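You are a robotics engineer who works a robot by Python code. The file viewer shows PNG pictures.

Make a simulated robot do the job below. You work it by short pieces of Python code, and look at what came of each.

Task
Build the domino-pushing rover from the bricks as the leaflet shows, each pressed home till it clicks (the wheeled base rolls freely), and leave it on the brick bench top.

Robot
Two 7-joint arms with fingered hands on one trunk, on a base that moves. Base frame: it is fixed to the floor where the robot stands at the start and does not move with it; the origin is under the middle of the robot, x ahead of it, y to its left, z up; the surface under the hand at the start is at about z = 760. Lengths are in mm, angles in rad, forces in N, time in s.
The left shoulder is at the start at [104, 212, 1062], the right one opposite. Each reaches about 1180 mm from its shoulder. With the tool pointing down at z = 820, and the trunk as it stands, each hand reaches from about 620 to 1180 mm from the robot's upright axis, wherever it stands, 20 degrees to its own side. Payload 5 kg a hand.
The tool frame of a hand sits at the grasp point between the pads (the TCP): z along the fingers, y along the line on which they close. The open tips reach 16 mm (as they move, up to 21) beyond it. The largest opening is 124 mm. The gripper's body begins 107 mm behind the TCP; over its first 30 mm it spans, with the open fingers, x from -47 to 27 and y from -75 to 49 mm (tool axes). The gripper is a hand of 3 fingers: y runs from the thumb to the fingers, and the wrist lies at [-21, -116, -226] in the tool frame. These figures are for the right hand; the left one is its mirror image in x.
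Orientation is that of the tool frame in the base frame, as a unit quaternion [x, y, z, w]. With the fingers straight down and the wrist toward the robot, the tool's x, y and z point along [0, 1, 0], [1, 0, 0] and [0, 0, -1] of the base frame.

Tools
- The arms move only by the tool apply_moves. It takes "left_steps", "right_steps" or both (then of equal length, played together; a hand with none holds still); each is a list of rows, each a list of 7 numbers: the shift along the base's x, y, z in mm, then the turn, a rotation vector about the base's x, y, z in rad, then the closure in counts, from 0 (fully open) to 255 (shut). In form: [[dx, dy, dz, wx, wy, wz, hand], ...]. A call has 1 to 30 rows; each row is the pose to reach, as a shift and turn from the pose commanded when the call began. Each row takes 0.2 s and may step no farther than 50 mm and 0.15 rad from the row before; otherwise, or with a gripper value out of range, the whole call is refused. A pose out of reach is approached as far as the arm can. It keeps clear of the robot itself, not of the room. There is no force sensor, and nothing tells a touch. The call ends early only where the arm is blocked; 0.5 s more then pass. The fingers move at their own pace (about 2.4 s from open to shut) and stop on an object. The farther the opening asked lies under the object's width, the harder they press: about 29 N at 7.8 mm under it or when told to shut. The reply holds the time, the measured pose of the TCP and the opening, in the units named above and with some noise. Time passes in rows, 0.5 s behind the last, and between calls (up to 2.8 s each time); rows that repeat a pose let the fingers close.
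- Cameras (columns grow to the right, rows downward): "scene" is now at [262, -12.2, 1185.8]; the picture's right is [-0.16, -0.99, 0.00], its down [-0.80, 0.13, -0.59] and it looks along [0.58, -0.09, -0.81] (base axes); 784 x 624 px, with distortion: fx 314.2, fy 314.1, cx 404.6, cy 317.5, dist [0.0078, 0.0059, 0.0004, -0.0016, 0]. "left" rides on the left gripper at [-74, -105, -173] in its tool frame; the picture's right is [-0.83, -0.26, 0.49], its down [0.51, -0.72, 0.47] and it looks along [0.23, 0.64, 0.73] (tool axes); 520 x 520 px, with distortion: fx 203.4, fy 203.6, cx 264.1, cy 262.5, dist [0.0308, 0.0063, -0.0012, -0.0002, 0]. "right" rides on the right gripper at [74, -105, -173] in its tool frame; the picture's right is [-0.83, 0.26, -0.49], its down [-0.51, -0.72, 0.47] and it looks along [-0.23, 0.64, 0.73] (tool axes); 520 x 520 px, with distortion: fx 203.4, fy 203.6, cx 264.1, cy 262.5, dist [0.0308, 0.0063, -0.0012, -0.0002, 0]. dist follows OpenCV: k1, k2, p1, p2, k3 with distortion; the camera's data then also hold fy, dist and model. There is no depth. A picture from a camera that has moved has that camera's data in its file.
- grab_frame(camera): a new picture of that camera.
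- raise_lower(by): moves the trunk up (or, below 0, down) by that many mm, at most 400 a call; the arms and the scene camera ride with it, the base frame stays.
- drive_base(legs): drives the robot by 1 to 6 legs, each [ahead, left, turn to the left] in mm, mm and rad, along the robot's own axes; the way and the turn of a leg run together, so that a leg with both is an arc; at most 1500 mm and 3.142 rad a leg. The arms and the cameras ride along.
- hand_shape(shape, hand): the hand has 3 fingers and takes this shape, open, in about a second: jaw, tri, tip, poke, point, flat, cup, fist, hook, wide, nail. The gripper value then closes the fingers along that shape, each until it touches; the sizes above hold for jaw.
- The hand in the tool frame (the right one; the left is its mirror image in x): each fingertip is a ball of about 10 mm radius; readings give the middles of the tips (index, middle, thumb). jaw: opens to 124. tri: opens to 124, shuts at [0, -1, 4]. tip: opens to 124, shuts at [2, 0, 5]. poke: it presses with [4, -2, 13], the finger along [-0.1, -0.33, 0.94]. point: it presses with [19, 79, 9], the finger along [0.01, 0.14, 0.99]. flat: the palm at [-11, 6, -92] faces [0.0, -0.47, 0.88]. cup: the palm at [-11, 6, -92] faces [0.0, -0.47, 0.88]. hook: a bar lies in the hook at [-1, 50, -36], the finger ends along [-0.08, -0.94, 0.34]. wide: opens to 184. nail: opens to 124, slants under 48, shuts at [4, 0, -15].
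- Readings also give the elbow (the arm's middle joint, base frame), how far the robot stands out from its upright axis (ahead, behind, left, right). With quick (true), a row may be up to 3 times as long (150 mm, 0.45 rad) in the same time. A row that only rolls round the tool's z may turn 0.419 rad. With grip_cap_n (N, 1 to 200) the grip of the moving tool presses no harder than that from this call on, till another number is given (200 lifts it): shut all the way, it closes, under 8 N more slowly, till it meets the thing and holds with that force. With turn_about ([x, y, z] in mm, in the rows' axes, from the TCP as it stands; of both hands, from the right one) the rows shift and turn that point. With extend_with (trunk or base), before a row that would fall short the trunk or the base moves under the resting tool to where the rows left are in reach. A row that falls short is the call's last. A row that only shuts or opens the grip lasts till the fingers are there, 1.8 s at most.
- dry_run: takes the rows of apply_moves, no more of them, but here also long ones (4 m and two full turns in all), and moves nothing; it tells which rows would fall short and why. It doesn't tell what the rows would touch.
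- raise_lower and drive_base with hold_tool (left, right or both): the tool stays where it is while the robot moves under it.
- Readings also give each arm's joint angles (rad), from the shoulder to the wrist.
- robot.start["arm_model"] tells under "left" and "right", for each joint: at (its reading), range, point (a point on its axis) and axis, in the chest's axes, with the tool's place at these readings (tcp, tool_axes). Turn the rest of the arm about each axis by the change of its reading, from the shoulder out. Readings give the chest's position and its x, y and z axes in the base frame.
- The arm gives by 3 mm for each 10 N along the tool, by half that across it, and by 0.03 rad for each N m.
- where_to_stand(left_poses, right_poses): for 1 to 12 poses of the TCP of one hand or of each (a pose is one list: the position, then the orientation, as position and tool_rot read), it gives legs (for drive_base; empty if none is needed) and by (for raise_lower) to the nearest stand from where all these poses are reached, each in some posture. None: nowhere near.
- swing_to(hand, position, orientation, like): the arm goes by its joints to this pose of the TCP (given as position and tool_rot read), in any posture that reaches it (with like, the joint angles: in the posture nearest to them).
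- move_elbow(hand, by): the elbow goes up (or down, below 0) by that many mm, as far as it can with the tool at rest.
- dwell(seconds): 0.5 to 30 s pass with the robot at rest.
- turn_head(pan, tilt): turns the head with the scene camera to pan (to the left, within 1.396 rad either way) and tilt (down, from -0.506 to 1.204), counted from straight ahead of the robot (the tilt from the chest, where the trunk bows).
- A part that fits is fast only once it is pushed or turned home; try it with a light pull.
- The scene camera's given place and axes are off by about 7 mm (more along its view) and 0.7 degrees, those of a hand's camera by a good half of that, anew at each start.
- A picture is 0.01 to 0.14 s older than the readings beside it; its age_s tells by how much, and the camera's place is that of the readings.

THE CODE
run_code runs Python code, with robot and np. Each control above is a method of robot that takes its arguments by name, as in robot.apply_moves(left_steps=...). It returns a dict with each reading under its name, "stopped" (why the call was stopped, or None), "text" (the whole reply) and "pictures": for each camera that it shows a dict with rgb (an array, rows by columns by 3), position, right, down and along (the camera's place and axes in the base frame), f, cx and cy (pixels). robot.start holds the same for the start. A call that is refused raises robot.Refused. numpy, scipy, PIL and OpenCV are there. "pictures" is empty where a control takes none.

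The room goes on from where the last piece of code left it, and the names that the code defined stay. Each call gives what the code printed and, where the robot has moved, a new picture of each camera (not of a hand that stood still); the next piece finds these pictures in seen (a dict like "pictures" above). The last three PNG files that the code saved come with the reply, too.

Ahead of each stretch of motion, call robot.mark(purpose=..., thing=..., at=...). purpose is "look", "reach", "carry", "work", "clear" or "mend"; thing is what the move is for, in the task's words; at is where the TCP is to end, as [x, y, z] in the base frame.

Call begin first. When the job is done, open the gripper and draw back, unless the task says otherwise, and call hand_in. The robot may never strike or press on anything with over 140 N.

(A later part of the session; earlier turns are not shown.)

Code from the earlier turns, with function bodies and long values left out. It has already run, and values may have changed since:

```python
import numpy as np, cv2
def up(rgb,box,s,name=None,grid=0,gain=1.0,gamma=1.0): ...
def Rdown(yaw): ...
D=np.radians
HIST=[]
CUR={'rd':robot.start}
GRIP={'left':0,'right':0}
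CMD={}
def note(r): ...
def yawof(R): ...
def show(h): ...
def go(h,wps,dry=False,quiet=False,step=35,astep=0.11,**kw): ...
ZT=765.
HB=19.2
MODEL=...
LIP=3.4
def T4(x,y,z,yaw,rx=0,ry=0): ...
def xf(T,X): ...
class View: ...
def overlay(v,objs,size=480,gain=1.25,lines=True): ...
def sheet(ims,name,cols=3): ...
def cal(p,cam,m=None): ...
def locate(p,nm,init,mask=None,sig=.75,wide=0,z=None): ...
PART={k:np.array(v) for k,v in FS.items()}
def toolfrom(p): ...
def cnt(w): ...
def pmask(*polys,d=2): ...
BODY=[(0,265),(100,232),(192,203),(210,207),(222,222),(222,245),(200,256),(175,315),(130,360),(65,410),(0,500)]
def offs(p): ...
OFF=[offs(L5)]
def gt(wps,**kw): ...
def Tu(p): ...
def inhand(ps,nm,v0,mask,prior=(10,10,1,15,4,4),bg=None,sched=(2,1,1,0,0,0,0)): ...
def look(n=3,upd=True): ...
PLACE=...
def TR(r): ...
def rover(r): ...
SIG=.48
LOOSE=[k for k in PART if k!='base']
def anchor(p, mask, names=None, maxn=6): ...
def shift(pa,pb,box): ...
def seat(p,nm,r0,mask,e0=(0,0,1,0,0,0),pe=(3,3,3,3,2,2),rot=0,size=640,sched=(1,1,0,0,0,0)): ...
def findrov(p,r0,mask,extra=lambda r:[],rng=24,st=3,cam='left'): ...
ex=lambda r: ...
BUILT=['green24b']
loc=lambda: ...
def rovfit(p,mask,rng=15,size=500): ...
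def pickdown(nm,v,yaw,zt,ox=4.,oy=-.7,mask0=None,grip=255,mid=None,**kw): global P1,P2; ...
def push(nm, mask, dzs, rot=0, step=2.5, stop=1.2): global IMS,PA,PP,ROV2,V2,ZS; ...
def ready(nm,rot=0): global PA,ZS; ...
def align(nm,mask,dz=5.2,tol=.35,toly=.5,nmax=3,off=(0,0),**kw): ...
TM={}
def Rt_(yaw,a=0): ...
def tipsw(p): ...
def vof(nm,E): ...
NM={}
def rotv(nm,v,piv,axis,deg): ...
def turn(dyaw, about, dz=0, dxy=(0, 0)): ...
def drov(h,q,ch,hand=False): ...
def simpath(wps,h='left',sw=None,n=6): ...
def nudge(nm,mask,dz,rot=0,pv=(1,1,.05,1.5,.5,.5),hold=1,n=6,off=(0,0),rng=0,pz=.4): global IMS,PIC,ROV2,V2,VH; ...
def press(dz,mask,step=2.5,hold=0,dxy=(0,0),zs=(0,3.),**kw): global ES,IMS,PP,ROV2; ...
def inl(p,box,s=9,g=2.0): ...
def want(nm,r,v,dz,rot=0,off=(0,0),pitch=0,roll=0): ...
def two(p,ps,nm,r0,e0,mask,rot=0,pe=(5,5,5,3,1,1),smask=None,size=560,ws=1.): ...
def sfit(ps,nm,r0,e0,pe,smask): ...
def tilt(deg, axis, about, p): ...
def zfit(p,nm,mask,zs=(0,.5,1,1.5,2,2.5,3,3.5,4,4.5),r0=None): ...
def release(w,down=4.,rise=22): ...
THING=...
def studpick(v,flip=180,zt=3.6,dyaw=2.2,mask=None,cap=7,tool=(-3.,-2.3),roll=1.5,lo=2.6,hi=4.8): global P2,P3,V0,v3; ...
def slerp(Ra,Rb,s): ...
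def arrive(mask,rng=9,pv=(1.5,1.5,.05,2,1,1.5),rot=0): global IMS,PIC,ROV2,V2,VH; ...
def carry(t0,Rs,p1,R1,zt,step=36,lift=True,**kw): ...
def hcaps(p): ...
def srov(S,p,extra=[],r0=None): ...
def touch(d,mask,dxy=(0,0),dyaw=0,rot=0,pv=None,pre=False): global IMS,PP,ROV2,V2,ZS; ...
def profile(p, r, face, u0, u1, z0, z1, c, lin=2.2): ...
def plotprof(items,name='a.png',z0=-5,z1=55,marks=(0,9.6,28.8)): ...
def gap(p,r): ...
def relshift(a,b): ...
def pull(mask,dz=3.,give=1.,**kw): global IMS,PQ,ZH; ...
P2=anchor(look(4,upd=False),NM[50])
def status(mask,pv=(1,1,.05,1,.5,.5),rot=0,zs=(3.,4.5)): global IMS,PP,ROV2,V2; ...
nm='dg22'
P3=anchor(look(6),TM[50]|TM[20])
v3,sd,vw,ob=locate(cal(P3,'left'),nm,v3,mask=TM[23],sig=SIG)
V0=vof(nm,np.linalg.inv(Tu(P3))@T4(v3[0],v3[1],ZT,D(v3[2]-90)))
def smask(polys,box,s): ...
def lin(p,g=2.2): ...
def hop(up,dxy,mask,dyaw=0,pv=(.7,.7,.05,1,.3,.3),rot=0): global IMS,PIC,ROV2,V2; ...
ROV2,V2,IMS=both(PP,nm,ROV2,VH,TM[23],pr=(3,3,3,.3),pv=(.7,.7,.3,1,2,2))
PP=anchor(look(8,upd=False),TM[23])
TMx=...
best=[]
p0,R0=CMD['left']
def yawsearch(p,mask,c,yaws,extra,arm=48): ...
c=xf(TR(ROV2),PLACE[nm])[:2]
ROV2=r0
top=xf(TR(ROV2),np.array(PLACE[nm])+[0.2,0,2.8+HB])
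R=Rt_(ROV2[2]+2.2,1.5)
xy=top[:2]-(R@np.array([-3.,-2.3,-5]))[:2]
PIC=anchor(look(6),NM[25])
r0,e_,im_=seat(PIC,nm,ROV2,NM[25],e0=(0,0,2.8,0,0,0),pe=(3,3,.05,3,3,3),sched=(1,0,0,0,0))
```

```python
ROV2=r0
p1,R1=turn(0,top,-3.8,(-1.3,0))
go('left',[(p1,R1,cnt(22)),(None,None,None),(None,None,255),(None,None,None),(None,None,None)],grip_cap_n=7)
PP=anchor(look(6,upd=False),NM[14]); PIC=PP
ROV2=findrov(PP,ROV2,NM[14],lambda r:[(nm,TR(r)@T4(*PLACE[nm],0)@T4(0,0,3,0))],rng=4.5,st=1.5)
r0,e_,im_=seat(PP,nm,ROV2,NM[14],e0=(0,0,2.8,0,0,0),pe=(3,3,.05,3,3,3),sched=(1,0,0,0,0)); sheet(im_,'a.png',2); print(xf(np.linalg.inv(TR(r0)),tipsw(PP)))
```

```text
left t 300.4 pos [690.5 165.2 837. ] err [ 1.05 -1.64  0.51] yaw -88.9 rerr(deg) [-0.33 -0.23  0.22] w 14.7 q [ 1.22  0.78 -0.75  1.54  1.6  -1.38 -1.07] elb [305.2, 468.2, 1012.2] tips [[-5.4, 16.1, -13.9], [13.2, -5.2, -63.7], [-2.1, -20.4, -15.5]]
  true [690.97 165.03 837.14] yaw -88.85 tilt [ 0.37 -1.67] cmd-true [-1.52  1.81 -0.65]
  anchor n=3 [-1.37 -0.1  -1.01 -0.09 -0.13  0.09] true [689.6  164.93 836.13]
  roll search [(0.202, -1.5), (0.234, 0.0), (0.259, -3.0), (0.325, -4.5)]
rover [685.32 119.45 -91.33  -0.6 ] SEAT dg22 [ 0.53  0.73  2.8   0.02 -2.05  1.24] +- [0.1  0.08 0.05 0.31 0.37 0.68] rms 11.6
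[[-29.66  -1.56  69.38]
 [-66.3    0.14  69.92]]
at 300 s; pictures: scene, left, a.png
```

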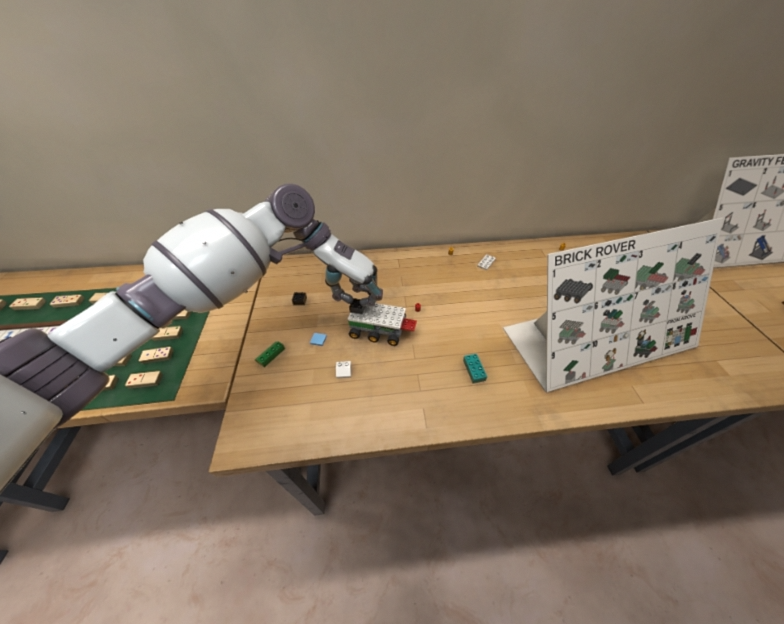

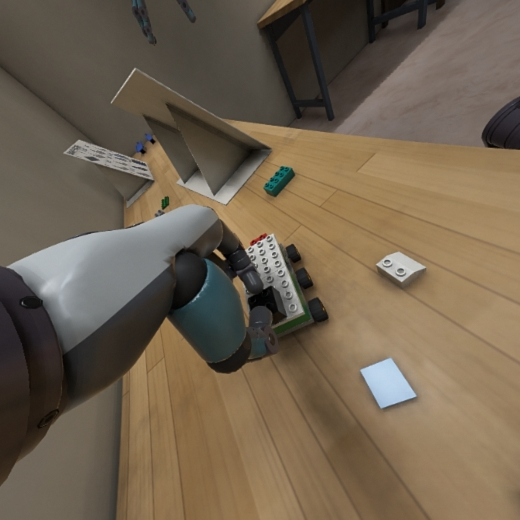

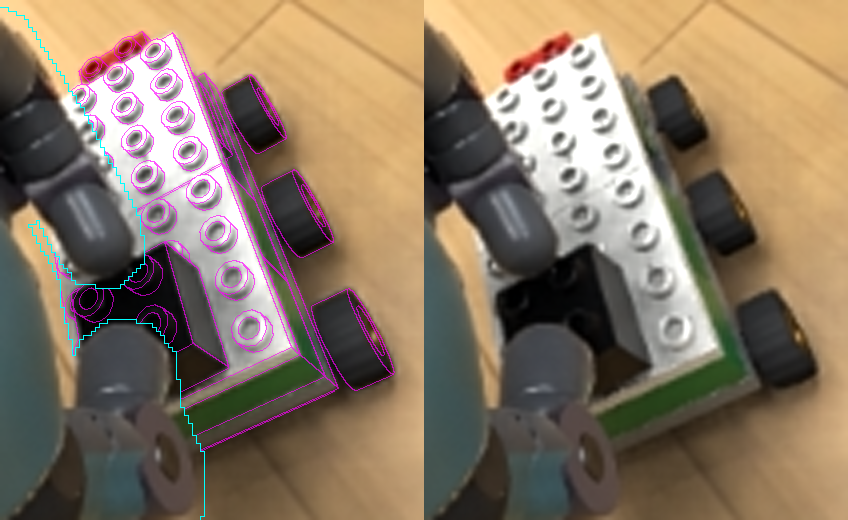

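```python
ROV2=r0; robot.mark(purpose='work',thing=THING[nm],at=[689.6,165.,832.5])
press(12,NM[14],2.4,hold=1,grip_cap_n=12); zfit(PP,nm,NM[14]); sheet(IMS,'a.png',2)
```

```text
true [689.61 164.25 832.33] yaw -88.82 tilt [ 0.55 -1.81] cmd-true [-0.16  2.59 -7.83]
  anchor n=3 [-0.44  0.15 -1.16 -0.04 -0.25  0.34] true [689.17 164.4  831.17]
  roll search [(0.241, 0.0), (0.291, -1.5), (0.318, -3.0), (0.332, 1.5)]
rover [685.31 118.8  -91.39  -0.83] SEAT dg22 [ 0.02  0.01 -0.12 -0.05  0.28  0.05] +- [0.05 0.04 0.14 0.21 0.23 0.28] rms 12.5
rover [685.28 118.88 -91.38  -0.75] SEAT dg22 [ 0.02 -0.    0.01 -0.08  0.29  0.01] +- [0.05 0.04 0.13 0.2  0.23 0.28] rms 12.5
   hand z 831.17, force about 16 N, w 15.5 tips [[-6.1, 15.4, -14.3], [12.3, -3.0, -71.2], [-2.1, -20.4, -15.5]]
   zfit [0.22 0.25 0.31 0.36 0.43 0.48 0.54 0.58 0.64 0.67] -> -0.45
at 302 s; pictures: scene, left, a.png
```

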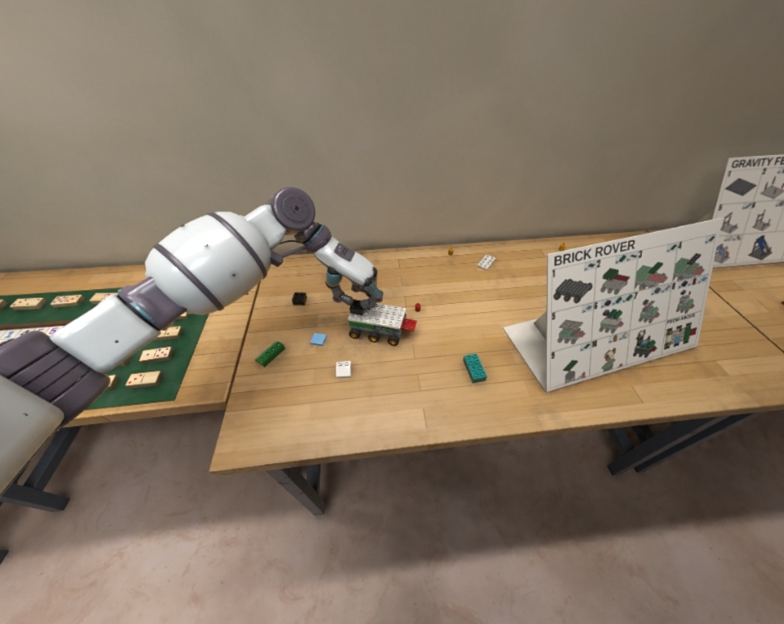

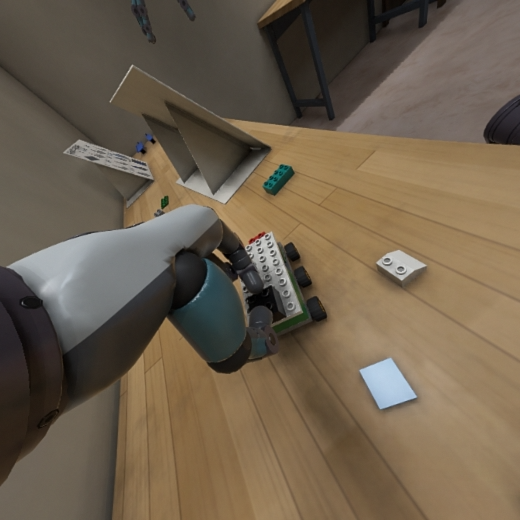

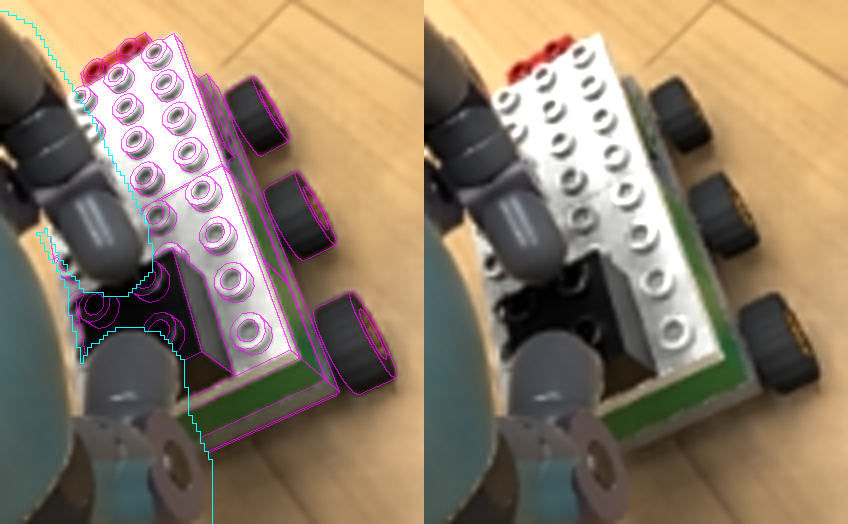

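```python
BUILT.append(nm)
x=pull(NM[14],dz=3,give=2.2,grip_cap_n=10); sheet(IMS,'a.png',2); show('left')
print(PART['teal'])
```

```text
true [689.52 165.59 835.84] yaw -88.92 tilt [ 0.35 -1.6 ] cmd-true [-0.07  1.25 -0.37]
  anchor n=3 [-0.48 -0.66 -0.49 -0.46 -0.12  0.43] true [689.04 164.92 835.35]
  roll search [(0.296, -1.5), (0.298, 0.0), (0.307, -3.0), (0.329, -4.5)]
rover x,y,yaw,dz,roll,pitch [685.58 121.02 -91.19   0.85  -0.22   2.05] rms 13.1
   hand rose 2.0 over its seat height; part rose 2.6
left t 302.7 pos [689.9 164.9 836.5] err [ 0.45 -1.94  1.03] yaw -89.0 rerr(deg) [-0.21 -0.24  0.11] w 13.4 q [ 1.21  0.78 -0.74  1.54  1.6  -1.38 -1.07] elb [304.9, 468.4, 1013.6] tips [[-6.1, 15.9, -13.6], [12.3, -3.0, -71.2], [-2.1, -20.4, -15.5]]
[ 607.25 -127.2   113.94]
at 303 s; pictures: scene, left, a.png
```

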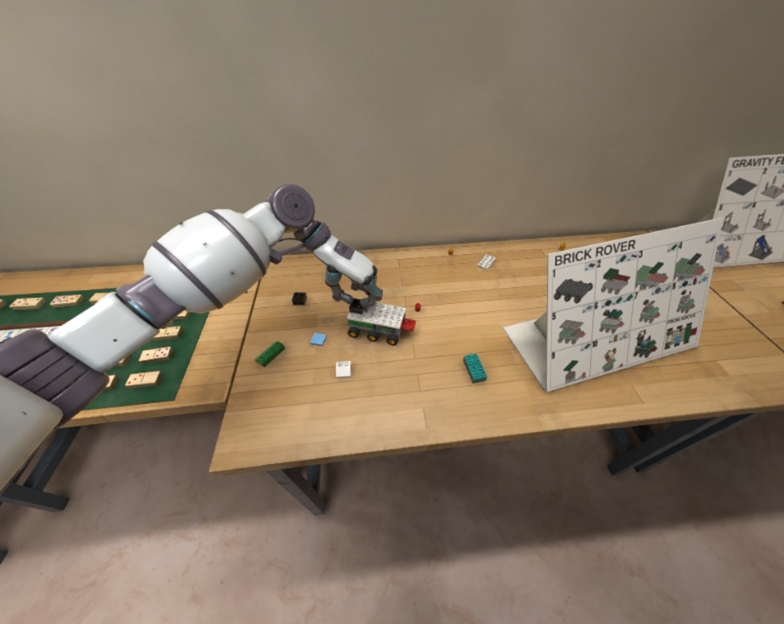

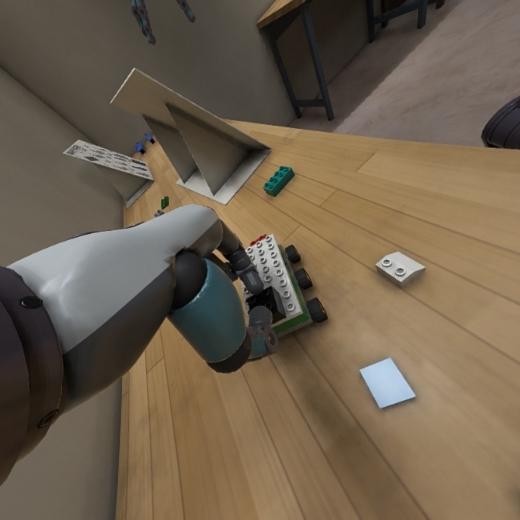

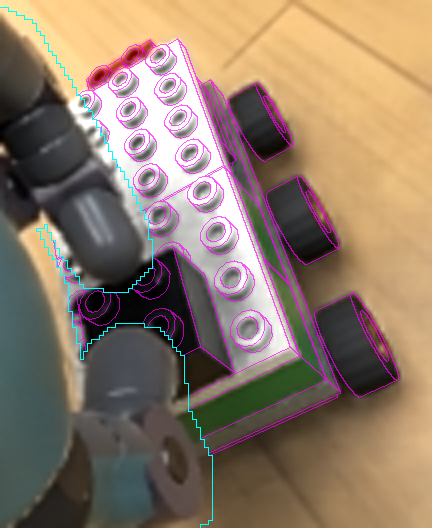

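```python
import linecache
ks=sorted([k for k in linecache.cache if k.startswith('code') and k[4:].isdigit()],key=lambda k:int(k[4:]))
print(ks[-5:])
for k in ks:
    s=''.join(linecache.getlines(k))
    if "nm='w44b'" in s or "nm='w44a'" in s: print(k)
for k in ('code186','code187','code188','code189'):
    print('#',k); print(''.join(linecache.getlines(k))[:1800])
```

```text
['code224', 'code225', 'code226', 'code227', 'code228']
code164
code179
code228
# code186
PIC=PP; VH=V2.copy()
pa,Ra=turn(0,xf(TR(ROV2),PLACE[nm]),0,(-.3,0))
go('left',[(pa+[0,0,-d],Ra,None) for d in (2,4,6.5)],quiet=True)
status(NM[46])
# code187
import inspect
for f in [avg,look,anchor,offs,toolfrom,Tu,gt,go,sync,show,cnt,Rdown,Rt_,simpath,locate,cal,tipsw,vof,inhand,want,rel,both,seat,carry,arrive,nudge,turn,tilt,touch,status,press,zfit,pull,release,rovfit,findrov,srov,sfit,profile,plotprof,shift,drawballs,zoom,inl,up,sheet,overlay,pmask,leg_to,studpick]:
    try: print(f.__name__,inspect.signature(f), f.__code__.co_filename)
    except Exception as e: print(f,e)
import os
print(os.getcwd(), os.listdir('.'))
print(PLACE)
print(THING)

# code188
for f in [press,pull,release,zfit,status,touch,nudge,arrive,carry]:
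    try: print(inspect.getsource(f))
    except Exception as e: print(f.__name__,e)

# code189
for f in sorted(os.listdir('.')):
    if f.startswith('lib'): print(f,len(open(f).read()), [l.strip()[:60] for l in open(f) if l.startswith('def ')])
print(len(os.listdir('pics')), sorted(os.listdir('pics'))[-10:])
at 303 s; pictures: none, as the robot has not moved
```

```python
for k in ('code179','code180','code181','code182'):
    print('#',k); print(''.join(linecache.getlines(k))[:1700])
for r in HIST:
    if 246<r['t']<256: print(r['t'],np.round(r['left_position'],1),r['left_width'],r['left_fingertips'])
```

```text
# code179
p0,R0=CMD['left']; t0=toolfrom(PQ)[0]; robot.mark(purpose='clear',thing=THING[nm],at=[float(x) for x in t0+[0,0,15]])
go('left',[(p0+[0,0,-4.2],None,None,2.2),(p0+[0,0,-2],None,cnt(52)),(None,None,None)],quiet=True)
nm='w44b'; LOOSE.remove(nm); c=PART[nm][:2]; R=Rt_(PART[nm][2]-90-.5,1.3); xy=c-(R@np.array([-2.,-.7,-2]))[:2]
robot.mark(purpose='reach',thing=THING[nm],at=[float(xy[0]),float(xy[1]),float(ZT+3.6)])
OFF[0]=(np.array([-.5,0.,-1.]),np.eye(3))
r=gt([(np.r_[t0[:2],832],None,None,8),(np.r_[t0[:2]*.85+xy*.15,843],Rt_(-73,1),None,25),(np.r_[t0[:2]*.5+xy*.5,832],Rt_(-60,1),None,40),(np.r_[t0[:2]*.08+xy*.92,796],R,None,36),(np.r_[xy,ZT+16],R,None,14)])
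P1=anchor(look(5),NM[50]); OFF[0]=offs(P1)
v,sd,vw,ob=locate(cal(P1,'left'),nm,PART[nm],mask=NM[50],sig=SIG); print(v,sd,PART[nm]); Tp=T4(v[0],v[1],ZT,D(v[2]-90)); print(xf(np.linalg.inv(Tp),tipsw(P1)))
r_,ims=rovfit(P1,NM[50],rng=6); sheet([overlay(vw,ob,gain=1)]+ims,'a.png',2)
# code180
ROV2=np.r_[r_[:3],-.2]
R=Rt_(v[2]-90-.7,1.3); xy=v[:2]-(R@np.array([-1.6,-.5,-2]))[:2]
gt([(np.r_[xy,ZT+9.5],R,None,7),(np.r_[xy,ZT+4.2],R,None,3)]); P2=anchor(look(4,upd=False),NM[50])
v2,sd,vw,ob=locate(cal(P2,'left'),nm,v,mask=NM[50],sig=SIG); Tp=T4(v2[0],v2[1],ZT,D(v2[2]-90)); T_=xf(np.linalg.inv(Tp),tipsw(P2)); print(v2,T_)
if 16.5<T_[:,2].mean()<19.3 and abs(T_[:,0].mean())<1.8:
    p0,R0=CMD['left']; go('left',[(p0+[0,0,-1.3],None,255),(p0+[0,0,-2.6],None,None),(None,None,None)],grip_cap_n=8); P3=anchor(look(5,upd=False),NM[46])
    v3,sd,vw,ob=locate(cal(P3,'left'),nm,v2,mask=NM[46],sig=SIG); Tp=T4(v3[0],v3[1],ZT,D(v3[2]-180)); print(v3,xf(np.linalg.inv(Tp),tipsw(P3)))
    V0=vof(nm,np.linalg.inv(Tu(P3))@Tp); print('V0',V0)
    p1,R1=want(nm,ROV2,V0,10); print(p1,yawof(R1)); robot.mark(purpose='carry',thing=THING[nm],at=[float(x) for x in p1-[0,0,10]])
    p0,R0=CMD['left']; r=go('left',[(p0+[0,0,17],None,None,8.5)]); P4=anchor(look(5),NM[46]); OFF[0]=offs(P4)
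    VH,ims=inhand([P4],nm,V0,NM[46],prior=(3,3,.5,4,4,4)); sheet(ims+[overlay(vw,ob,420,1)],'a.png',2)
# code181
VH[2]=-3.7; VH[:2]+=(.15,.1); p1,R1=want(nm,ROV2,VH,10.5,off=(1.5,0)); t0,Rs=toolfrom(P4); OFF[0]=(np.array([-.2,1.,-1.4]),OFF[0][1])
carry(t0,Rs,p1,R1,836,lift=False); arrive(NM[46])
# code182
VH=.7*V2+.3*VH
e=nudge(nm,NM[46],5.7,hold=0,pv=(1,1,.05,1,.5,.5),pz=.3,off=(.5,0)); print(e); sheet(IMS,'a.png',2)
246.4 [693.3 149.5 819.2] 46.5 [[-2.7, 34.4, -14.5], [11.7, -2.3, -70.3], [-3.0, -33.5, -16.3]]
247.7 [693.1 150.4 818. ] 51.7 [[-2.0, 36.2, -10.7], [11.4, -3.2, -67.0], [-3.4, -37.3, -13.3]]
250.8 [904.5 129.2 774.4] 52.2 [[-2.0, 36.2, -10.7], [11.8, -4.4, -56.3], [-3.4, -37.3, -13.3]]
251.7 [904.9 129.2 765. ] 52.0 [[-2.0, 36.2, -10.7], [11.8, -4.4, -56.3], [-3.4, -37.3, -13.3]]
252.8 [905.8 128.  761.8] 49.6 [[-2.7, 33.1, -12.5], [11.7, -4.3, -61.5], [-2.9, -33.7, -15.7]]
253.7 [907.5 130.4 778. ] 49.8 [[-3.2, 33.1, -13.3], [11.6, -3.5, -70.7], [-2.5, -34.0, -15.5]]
at 303 s; pictures: none, as the robot has not moved
```

```python
v=PART['teal']; R=Rt_(v[2]-90-.7,1.3); xy=v[:2]-(R@np.array([-1.6,-.5,-2]))[:2]; t0=toolfrom(PQ)[0]
W=[(np.r_[t0[:2],848],None,None,8),(np.r_[t0[:2]*.85+xy*.15,860],Rt_(-68,1),None,25),(np.r_[t0[:2]*.5+xy*.5,850],Rt_(-25,1),None,40),(np.r_[t0[:2]*.08+xy*.92,812],Rt_(20,1.3),None,36),(np.r_[xy,ZT+29],R,None,14)]
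simpath(W+[(np.r_[xy,ZT+16],R,None),((686,119,850),Rt_(-1.4,1.3),None)])
```

```text
sim [689.04 164.92 848.  ] True [ 1.23  0.78 -0.74  1.55  1.61 -1.4  -1.06] sw 61 leaf/wall/bench/rover [322. 190. 186. 187.]
  sim [676.75 121.36 860.  ] True [ 1.17  0.81 -0.74  1.76  1.39 -1.21 -0.56] sw 62 leaf/wall/bench/rover [280. 202. 182. 193.]
  sim [648.08  19.71 850.  ] True [ 1.17  0.73 -0.93  2.04  0.65 -1.27  0.61] sw 61 leaf/wall/bench/rover [208. 283. 149. 190.]
  sim [ 613.67 -102.28  812.  ] True [ 1.34  0.4  -1.3   1.95  0.29 -1.84  1.6 ] sw 61 leaf/wall/bench/rover [123. 326. 145. 177.]
  sim [ 607.12 -125.51  787.88] True [ 1.31  0.34 -1.32  1.9   0.25 -1.87  1.66] sw 59 leaf/wall/bench/rover [100. 378. 129. 169.]
  sim [ 607.12 -125.51  774.88] True [ 1.3   0.34 -1.33  1.88  0.24 -1.84  1.67] sw 59 leaf/wall/bench/rover [ 98. 389. 124. 164.]
  sim [686. 119. 850.] True [ 1.12  0.78 -0.83  2.    0.51 -1.38  0.88] sw 61 leaf/wall/bench/rover [122. 241. 138. 166.]
at 303 s; pictures: none, as the robot has not moved
```

```python
p0,R0=CMD['left']; robot.mark(purpose='clear',thing=THING[nm],at=[float(x) for x in t0+[0,0,13]])
go('left',[(p0+[0,0,-3.4],None,None,1.8),(None,None,cnt(30))],quiet=True)
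nm='teal'; LOOSE.remove(nm); robot.mark(purpose='reach',thing=THING[nm],at=[float(xy[0]),float(xy[1]),float(ZT+16.4)])
OFF[0]=(np.array([0,1.,-.8]),np.eye(3)); W[2]=W[2][:2]+(cnt(52),)+W[2][3:]
gt(W,astep=.14)
P1=anchor(look(5),NM[50]); OFF[0]=offs(P1)
v,sd,vw,ob=locate(cal(P1,'left'),nm,PART[nm],mask=NM[50],sig=SIG); print(v,sd,PART[nm]); Tp=T4(v[0],v[1],ZT,D(v[2]-90)); print(xf(np.linalg.inv(Tp),tipsw(P1)))
sheet([overlay(vw,ob,gain=1.5)],'a.png',2)
```

```text
left t 309.0 pos [ 608.3 -125.7  787.4] err [ 1.18 -1.19  0.32] yaw 23.3 rerr(deg) [ 0.16 -0.07  0.01] w 51.4 q [ 0.99  0.2  -0.97  1.9  -0.1  -1.89  1.29] elb [301.3, 218.3, 854.6] tips [[-2.1, 35.7, -12.2], [12.9, -5.8, -56.1], [-2.1, -36.5, -13.0]]
  true [ 607.98 -125.33  787.34] yaw 23.23 tilt [1.15 0.55] cmd-true [-0.86  0.82 -0.26]
  anchor n=1 [ 0.05  0.08  0.15 -0.   -0.18  0.1 ] true [ 608.02 -125.25  787.49]
[ 606.94 -126.96  114.03] [0.03 0.03 0.09] [ 607.25 -127.2   113.94]
[[ 37.07  -1.47  41.61]
 [-35.12  -0.48  40.79]]
at 309 s; pictures: scene, left, a.png
```

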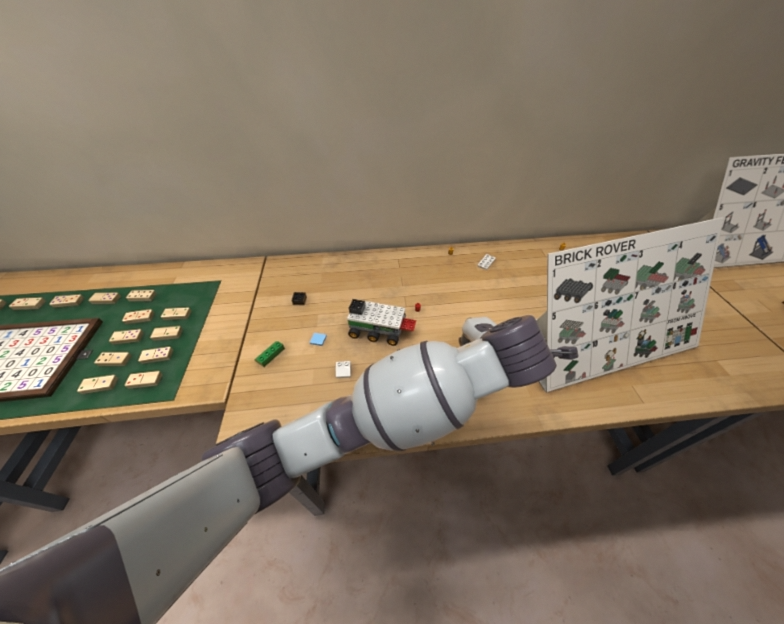

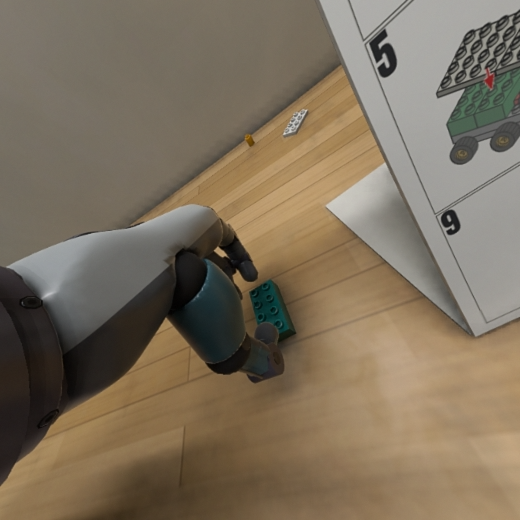

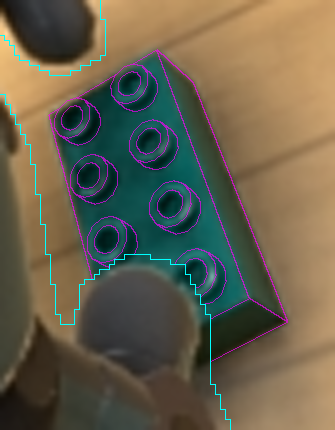

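```python
def endpick(v,h,flip=180,cap=8,yawoff=-90):
    global P2,P3,V0,v3
    R=Rt_(v[2]+yawoff-.3,1.3); xy=v[:2]-(R@np.array([-1.8,-.5,-2]))[:2]
    gt([(np.r_[xy,ZT+h+3.1],R,None,7),(np.r_[xy,ZT+h-1.],R,None,3)],quiet=True); P2=anchor(look(4,upd=False),NM[50])
    v2,sd,vw,ob=locate(cal(P2,'left'),nm,v,mask=NM[50],sig=SIG); Tp=T4(v2[0],v2[1],ZT,D(v2[2]+yawoff)); T_=xf(np.linalg.inv(Tp),tipsw(P2)); print(v2,T_)
    if not(10.1<T_[:,2].mean()-h<12.9 and abs(T_[:,0].mean())<1.8): print('not closing'); return [overlay(vw,ob,420,1.4)]
    p0,R0=CMD['left']; go('left',[(p0+[0,0,-1.3],None,255),(p0+[0,0,-2.6],None,None),(None,None,None)],grip_cap_n=cap); P3=anchor(look(5),NM[46]); OFF[0]=offs(P3)
    v3,sd,vw,ob=locate(cal(P3,'left'),nm,v2,mask=NM[46],sig=SIG); Tp=T4(v3[0],v3[1],ZT,D(v3[2]-flip)); print(v3,xf(np.linalg.inv(Tp),tipsw(P3)))
    V0=vof(nm,np.linalg.inv(Tu(P3))@Tp); print('V0',V0); return [overlay(vw,ob,420,1.4)]
sheet(endpick(v,HB),'a.png')
```

```text
true [ 606.43 -125.44  778.33] yaw 23.77 tilt [1.15 0.37] cmd-true [-0.63  1.08 -1.66]
  anchor n=1 [-0.16  0.27 -0.28  0.03  0.34  0.31] true [ 606.27 -125.16  778.04]
[ 607.67 -127.36  114.11] [[ 35.05   0.31  32.11]
 [-37.75   0.91  31.6 ]]
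left t 310.9 pos [ 604.8 -125.2  775.8] err [-1.01 -0.84  1.74] yaw 23.8 rerr(deg) [-0.15  0.05  0.09] w 49.1 q [ 0.98  0.2  -0.97  1.89 -0.11 -1.88  1.3 ] elb [293.7, 217.1, 851.8] tips [[-2.8, 33.2, -14.5], [13.0, -4.3, -62.7], [-2.3, -33.8, -14.3]]
  true [ 605.45 -125.27  776.01] yaw 23.77 tilt [1.1  0.36] cmd-true [ 0.36  0.91 -1.95]
  anchor n=1 [-0.07  0.18 -0.09  0.01  0.11  0.2 ] true [ 605.38 -125.1   775.93]
[ 606.   -126.42  114.62] [[  1.79  32.84  32.22]
 [  0.32 -34.12  30.68]]
V0 [ -0.11  -1.45 -17.05 -89.17   0.11   1.15]
at 311 s; pictures: scene, left, a.png
```

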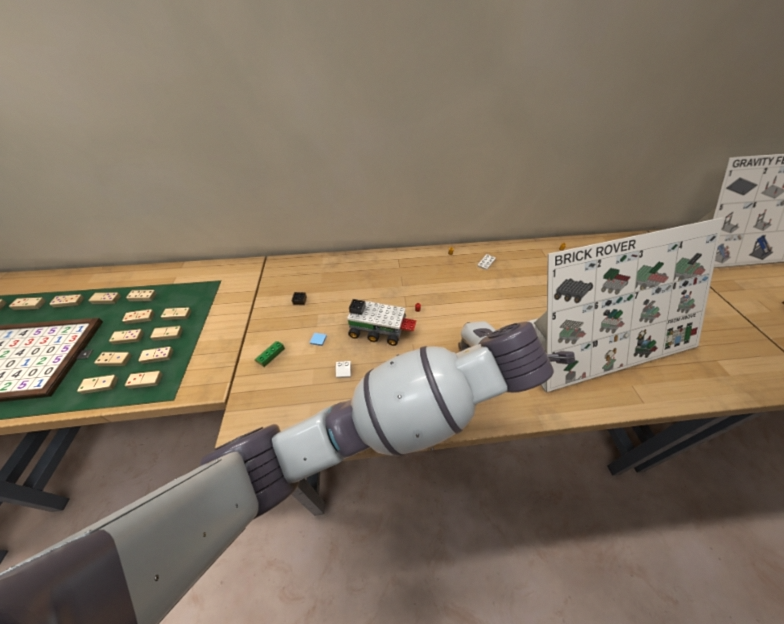

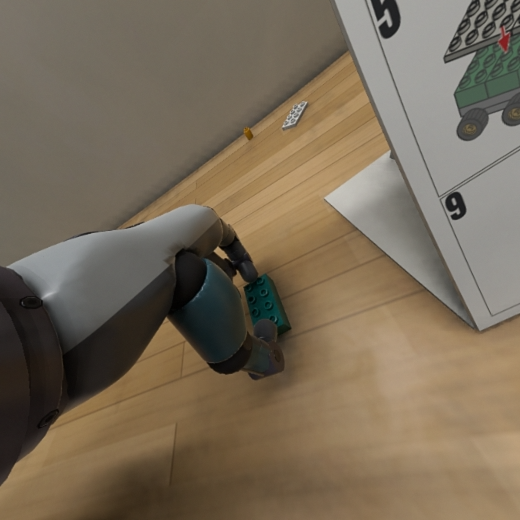

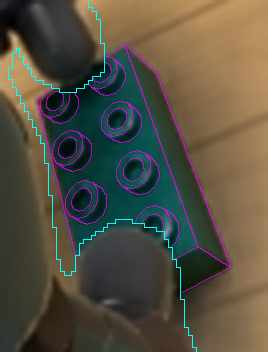

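```python
ROV2=np.array([685.4,119.8,-91.3,-.2])
p1,R1=want(nm,ROV2,V0,9.5); print(p1,yawof(R1)); robot.mark(purpose='carry',thing=THING[nm],at=[float(x) for x in p1-[0,0,9.5]])
p0,R0=CMD['left']; r=go('left',[(p0+[0,0,17],None,None,8.5)]); P4=anchor(look(5),NM[46]); OFF[0]=offs(P4)
VH,ims=inhand([P4],nm,V0,NM[46],prior=(3,3,.3,4,4,4)); sheet(ims,'b.png',2)
if abs(VH[2]-V0[2])<1.5 and abs(VH[0]-V0[0])<2.5 and abs(VH[4:]).max()<6 and CUR['rd']['left_width']>44:
    p1,R1=want(nm,ROV2,VH,9.5); t0,Rs=toolfrom(P4); OFF[0]=(np.array([-.2,1.,-1.4]),OFF[0][1])
    carry(t0,Rs,p1,R1,858,lift=False); arrive(NM[46],rng=6)
```

```text
[685.42 121.26 843.24] -2.1303455522069443
left t 311.7 pos [ 605.3 -125.1  792.2] err [-0.51 -0.74  1.14] yaw 23.7 rerr(deg) [-0.03  0.25 -0.06] w 49.1 q [ 0.99  0.2  -0.96  1.91 -0.11 -1.91  1.28] elb [300.2, 216.2, 857.3] tips [[-2.8, 33.2, -14.5], [12.7, -3.8, -69.5], [-2.3, -33.8, -14.3]]
  true [ 605.12 -124.69  792.43] yaw 23.68 tilt [1.08 0.44] cmd-true [ 0.69  0.33 -1.37]
  anchor n=2 [ 1.49  0.88  1.09 -1.89 -1.11  2.91] true [ 606.62 -123.81  793.53]
inhand teal [  0.05  -1.34 -17.47 -89.16  -0.08   0.77] +- [0.11 0.07 0.15 0.1  0.2  0.16] rms [6.5]
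left t 314.4 pos [685.7 121.5 843.1] err [ 0.61 -0.64  0.84] yaw -2.1 rerr(deg) [0.2  0.28 0.15] w 49.1 q [ 0.99  0.69 -0.65  1.99  0.46 -1.44  0.74] elb [260.2, 439.1, 940.7] tips [[-2.8, 33.2, -14.5], [13.2, -1.7, -71.4], [-2.3, -33.8, -14.3]]
  true [685.76 121.43 843.27] yaw -2.11 tilt [0.6  0.34] cmd-true [-0.67  0.7  -1.01]
  anchor n=3 [ 0.08 -0.06 -0.25 -0.09  0.01  0.25] true [685.84 121.37 843.02]
  roll search [(0.191, 0.0), (0.279, -3.0), (0.373, 3.0), (0.432, -6.0)]
rover [685.62 120.48 -91.72  -0.  ] +- [0.05 0.02 0.03 0.09] hand [ -0.08  -1.33 -17.47 -89.2   -0.1    1.16] +- [0.07 0.06 0.05 0.13 0.26 0.22] rms 11.4
  REL(x,y,z,yaw,rx,ry) [ 0.33  0.09  8.66  0.44 -0.57  0.26]
at 314 s; pictures: scene, left, b.png, a.png
```

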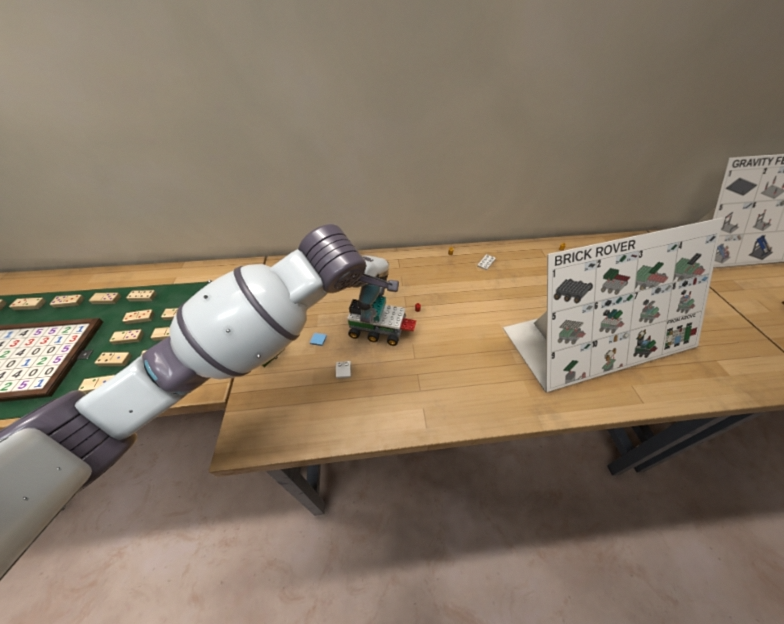

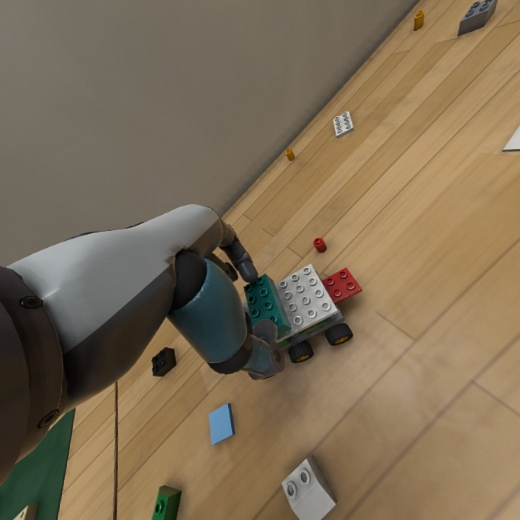

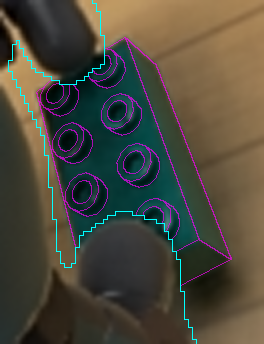

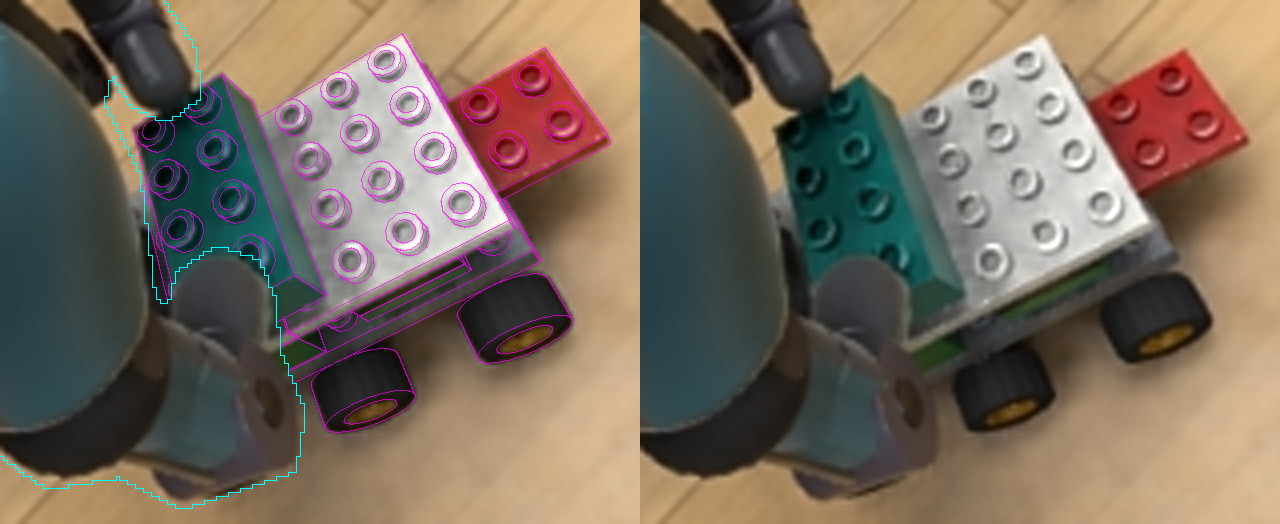

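```python
VH=np.r_[V2[:3]+.27*np.array([-.62,-.38,1]),V2[3:]]
e=nudge(nm,NM[46],5.3,hold=0,pv=(1,1,.05,1,.5,.5),pz=.3); print(e); sheet(IMS,'a.png',2)
```

```text
true [684.6  121.77 838.83] yaw -2.64 tilt [ 1.2  -0.14] cmd-true [ 0.43  0.88 -0.2 ]
  anchor n=3 [ 0.25  0.44  0.32  0.32 -0.21  0.57] true [684.85 122.21 839.15]
rover [685.48 120.73 -91.76   0.03] +- [0.05 0.02 0.03 0.08] hand [ -0.27  -1.43 -17.21 -89.22  -0.02   1.21] +- [0.07 0.06 0.05 0.12 0.23 0.2 ] rms 11.1
  REL(x,y,z,yaw,rx,ry) [-0.01 -0.81  5.01 -0.07 -0.   -0.09]
[-0.01 -0.8   5.02 -0.07  0.01 -0.11]
at 315 s; pictures: scene, left, a.png
```

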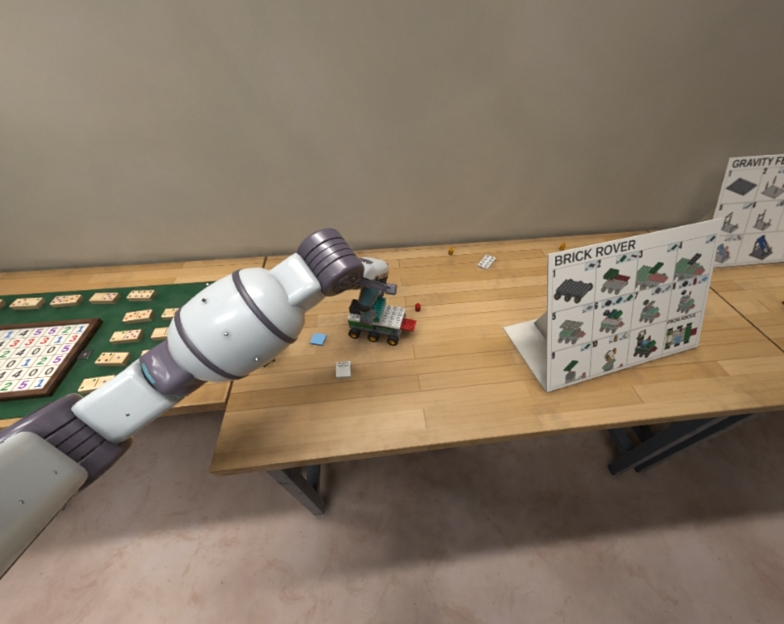

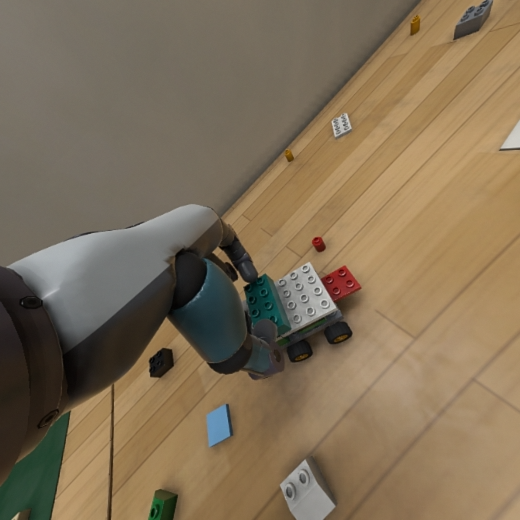

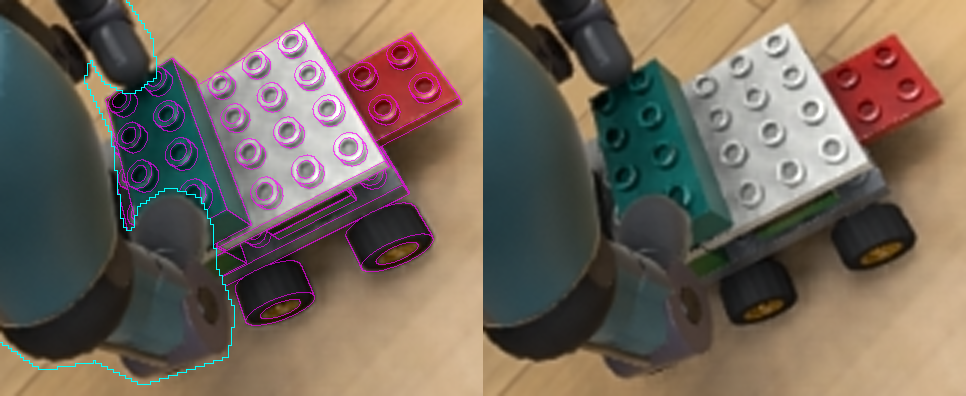

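```python
touch(4.0,NM[46],dxy=(0,1.05),pv=(.5,.5,.05,.5,.5,.5),pre=True)
```

```text
true [685.42 121.32 837.6 ] yaw -2.58 tilt [ 1.26 -0.11] cmd-true [ 0.66  1.3  -2.97]
  anchor n=3 [ 0.68  0.63 -0.25  0.43  0.18  0.54] true [686.1  121.95 837.34]
rover [685.74 120.35 -91.89   0.17] +- [0.05 0.02 0.03 0.08] hand [ -0.3   -1.31 -17.21 -89.11   0.35   1.32] +- [0.06 0.06 0.05 0.11 0.24 0.19] rms 11.4
  REL(x,y,z,yaw,rx,ry) [-0.35  0.15  3.07  0.23 -0.07  0.32]
   force about 2 N
rover [685.78 120.36 -91.89   0.1 ] SEAT teal [-0.32  0.25  3.    0.2   0.02  0.05] +- [0.05 0.07 0.02 0.12 0.09 0.09] rms 11.4
rover [685.79 120.36 -91.9    0.1 ] SEAT teal [ 0.25 -0.8   4.5   0.22 -0.08  0.04] +- [0.06 0.07 0.02 0.12 0.09 0.09] rms 11.4
at 316 s; pictures: scene, a.png
```

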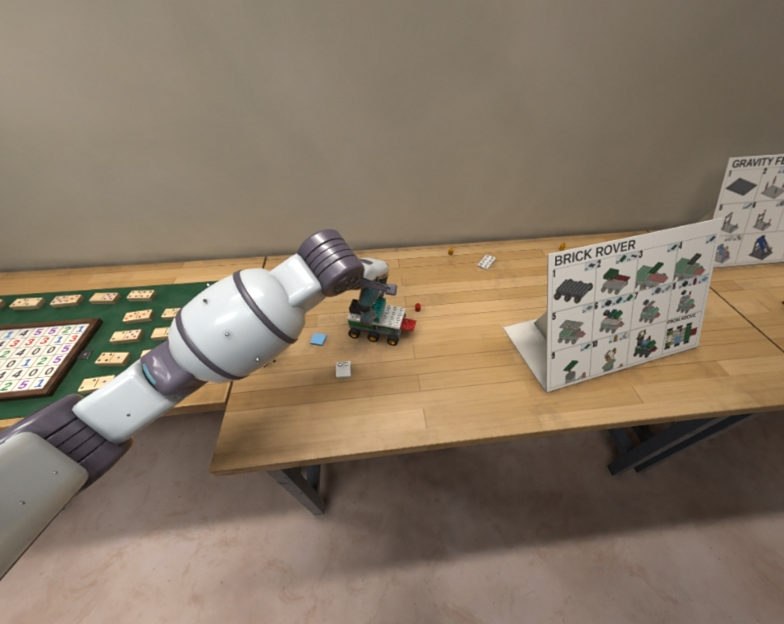

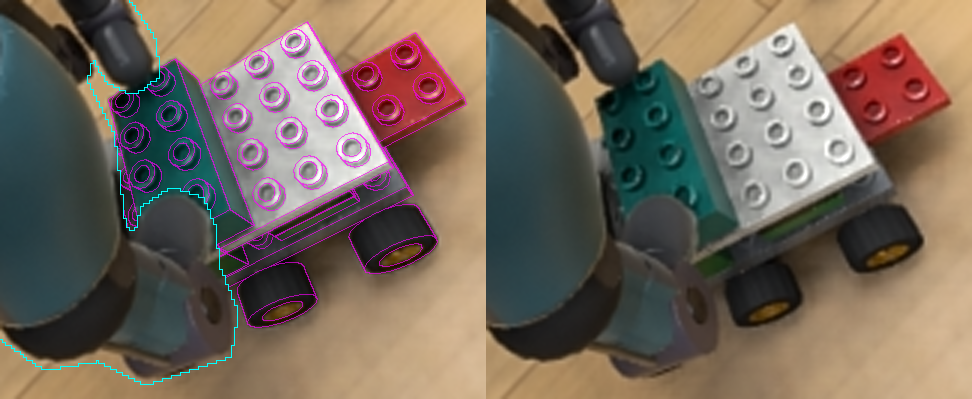

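```python
press(17.5,NM[46],2.6,hold=1,grip_cap_n=15); zfit(PP,nm,NM[46]); sheet(IMS,'a.png',2)
```

```text
true [685.07 121.21 831.07] yaw -2.75 tilt [ 2.11 -0.31] cmd-true [  1.     1.4  -13.94]
  anchor n=3 [-0.1   0.2  -0.06  0.18  0.02  0.43] true [684.97 121.41 831.02]
  roll search [(0.185, 0.0), (0.246, 1.5), (0.305, -1.5), (0.386, 3.0)]
rover [685.77 120.06 -91.88  -0.17] SEAT teal [ 0.04  0.02 -0.36  0.17 -0.02  0.5 ] +- [0.04 0.05 0.11 0.12 0.17 0.2 ] rms 11.6
rover [685.8  120.07 -91.9   -0.2 ] SEAT teal [ 0.03  0.02 -0.31  0.17  0.01  0.49] +- [0.04 0.05 0.1  0.12 0.18 0.21] rms 11.6
   hand z 831.02, force about 40 N, w 47.2 tips [[-2.6, 35.3, -14.4], [13.2, -1.7, -71.4], [-3.1, -34.3, -16.9]]
   zfit [0.24 0.28 0.33 0.38 0.42 0.45 0.47 0.49 0.51 0.52] -> -1.76
at 318 s; pictures: scene, left, a.png
```

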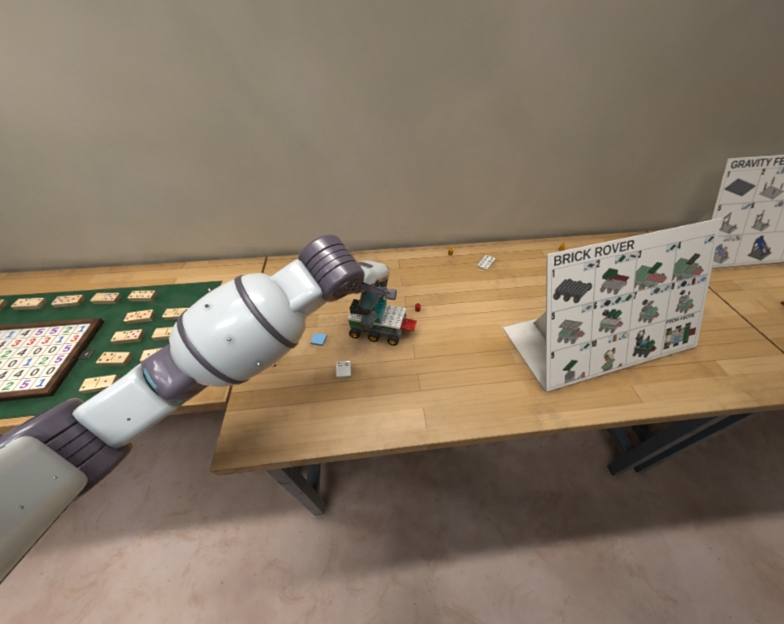

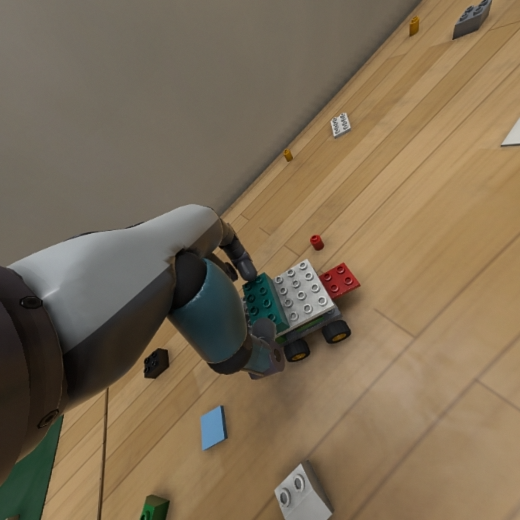

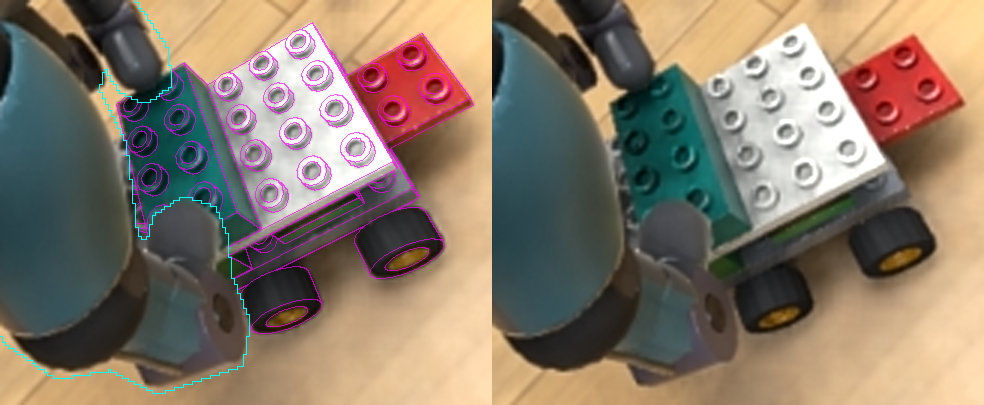

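```python
BUILT.append(nm)
x=pull(NM[46],dz=2.5,give=2.,grip_cap_n=10); sheet(IMS,'a.png',2); show('left')
print(PART['gslope'],PART['wslope'],MODEL['gslope']['st'],LIP)
```

```text
true [685.75 122.47 836.13] yaw -2.66 tilt [ 1.42 -0.16] cmd-true [ 0.33  0.15 -1.52]
  anchor n=3 [-0.03 -0.35 -0.68 -0.18 -0.04  0.58] true [685.72 122.11 835.45]
  roll search [(0.277, 0.0), (0.277, -1.5), (0.361, 1.5), (0.375, -3.0)]
rover x,y,yaw,dz,roll,pitch [686.   120.18 -91.64   2.62  -0.46  -0.67] rms 11.4
   hand rose 2.4 over its seat height; part rose 2.6
left t 319.2 pos [686.4 122.7 836.8] err [0.32 0.08 2.18] yaw -2.6 rerr(deg) [-0.11 -0.03  0.09] w 46.6 q [ 0.97  0.69 -0.65  1.99  0.45 -1.4   0.73] elb [256.4, 437.7, 937.1] tips [[-2.7, 34.5, -14.9], [13.2, -1.7, -71.4], [-3.0, -34.2, -16.8]]
[ 548.    360.   -111.95] [545.56 164.83 194.52] [(-8.0, -24.0), (-8.0, -8.0), (-8.0, 8.0), (-8.0, 24.0)] 3.4
at 319 s; pictures: scene, left, a.png
```

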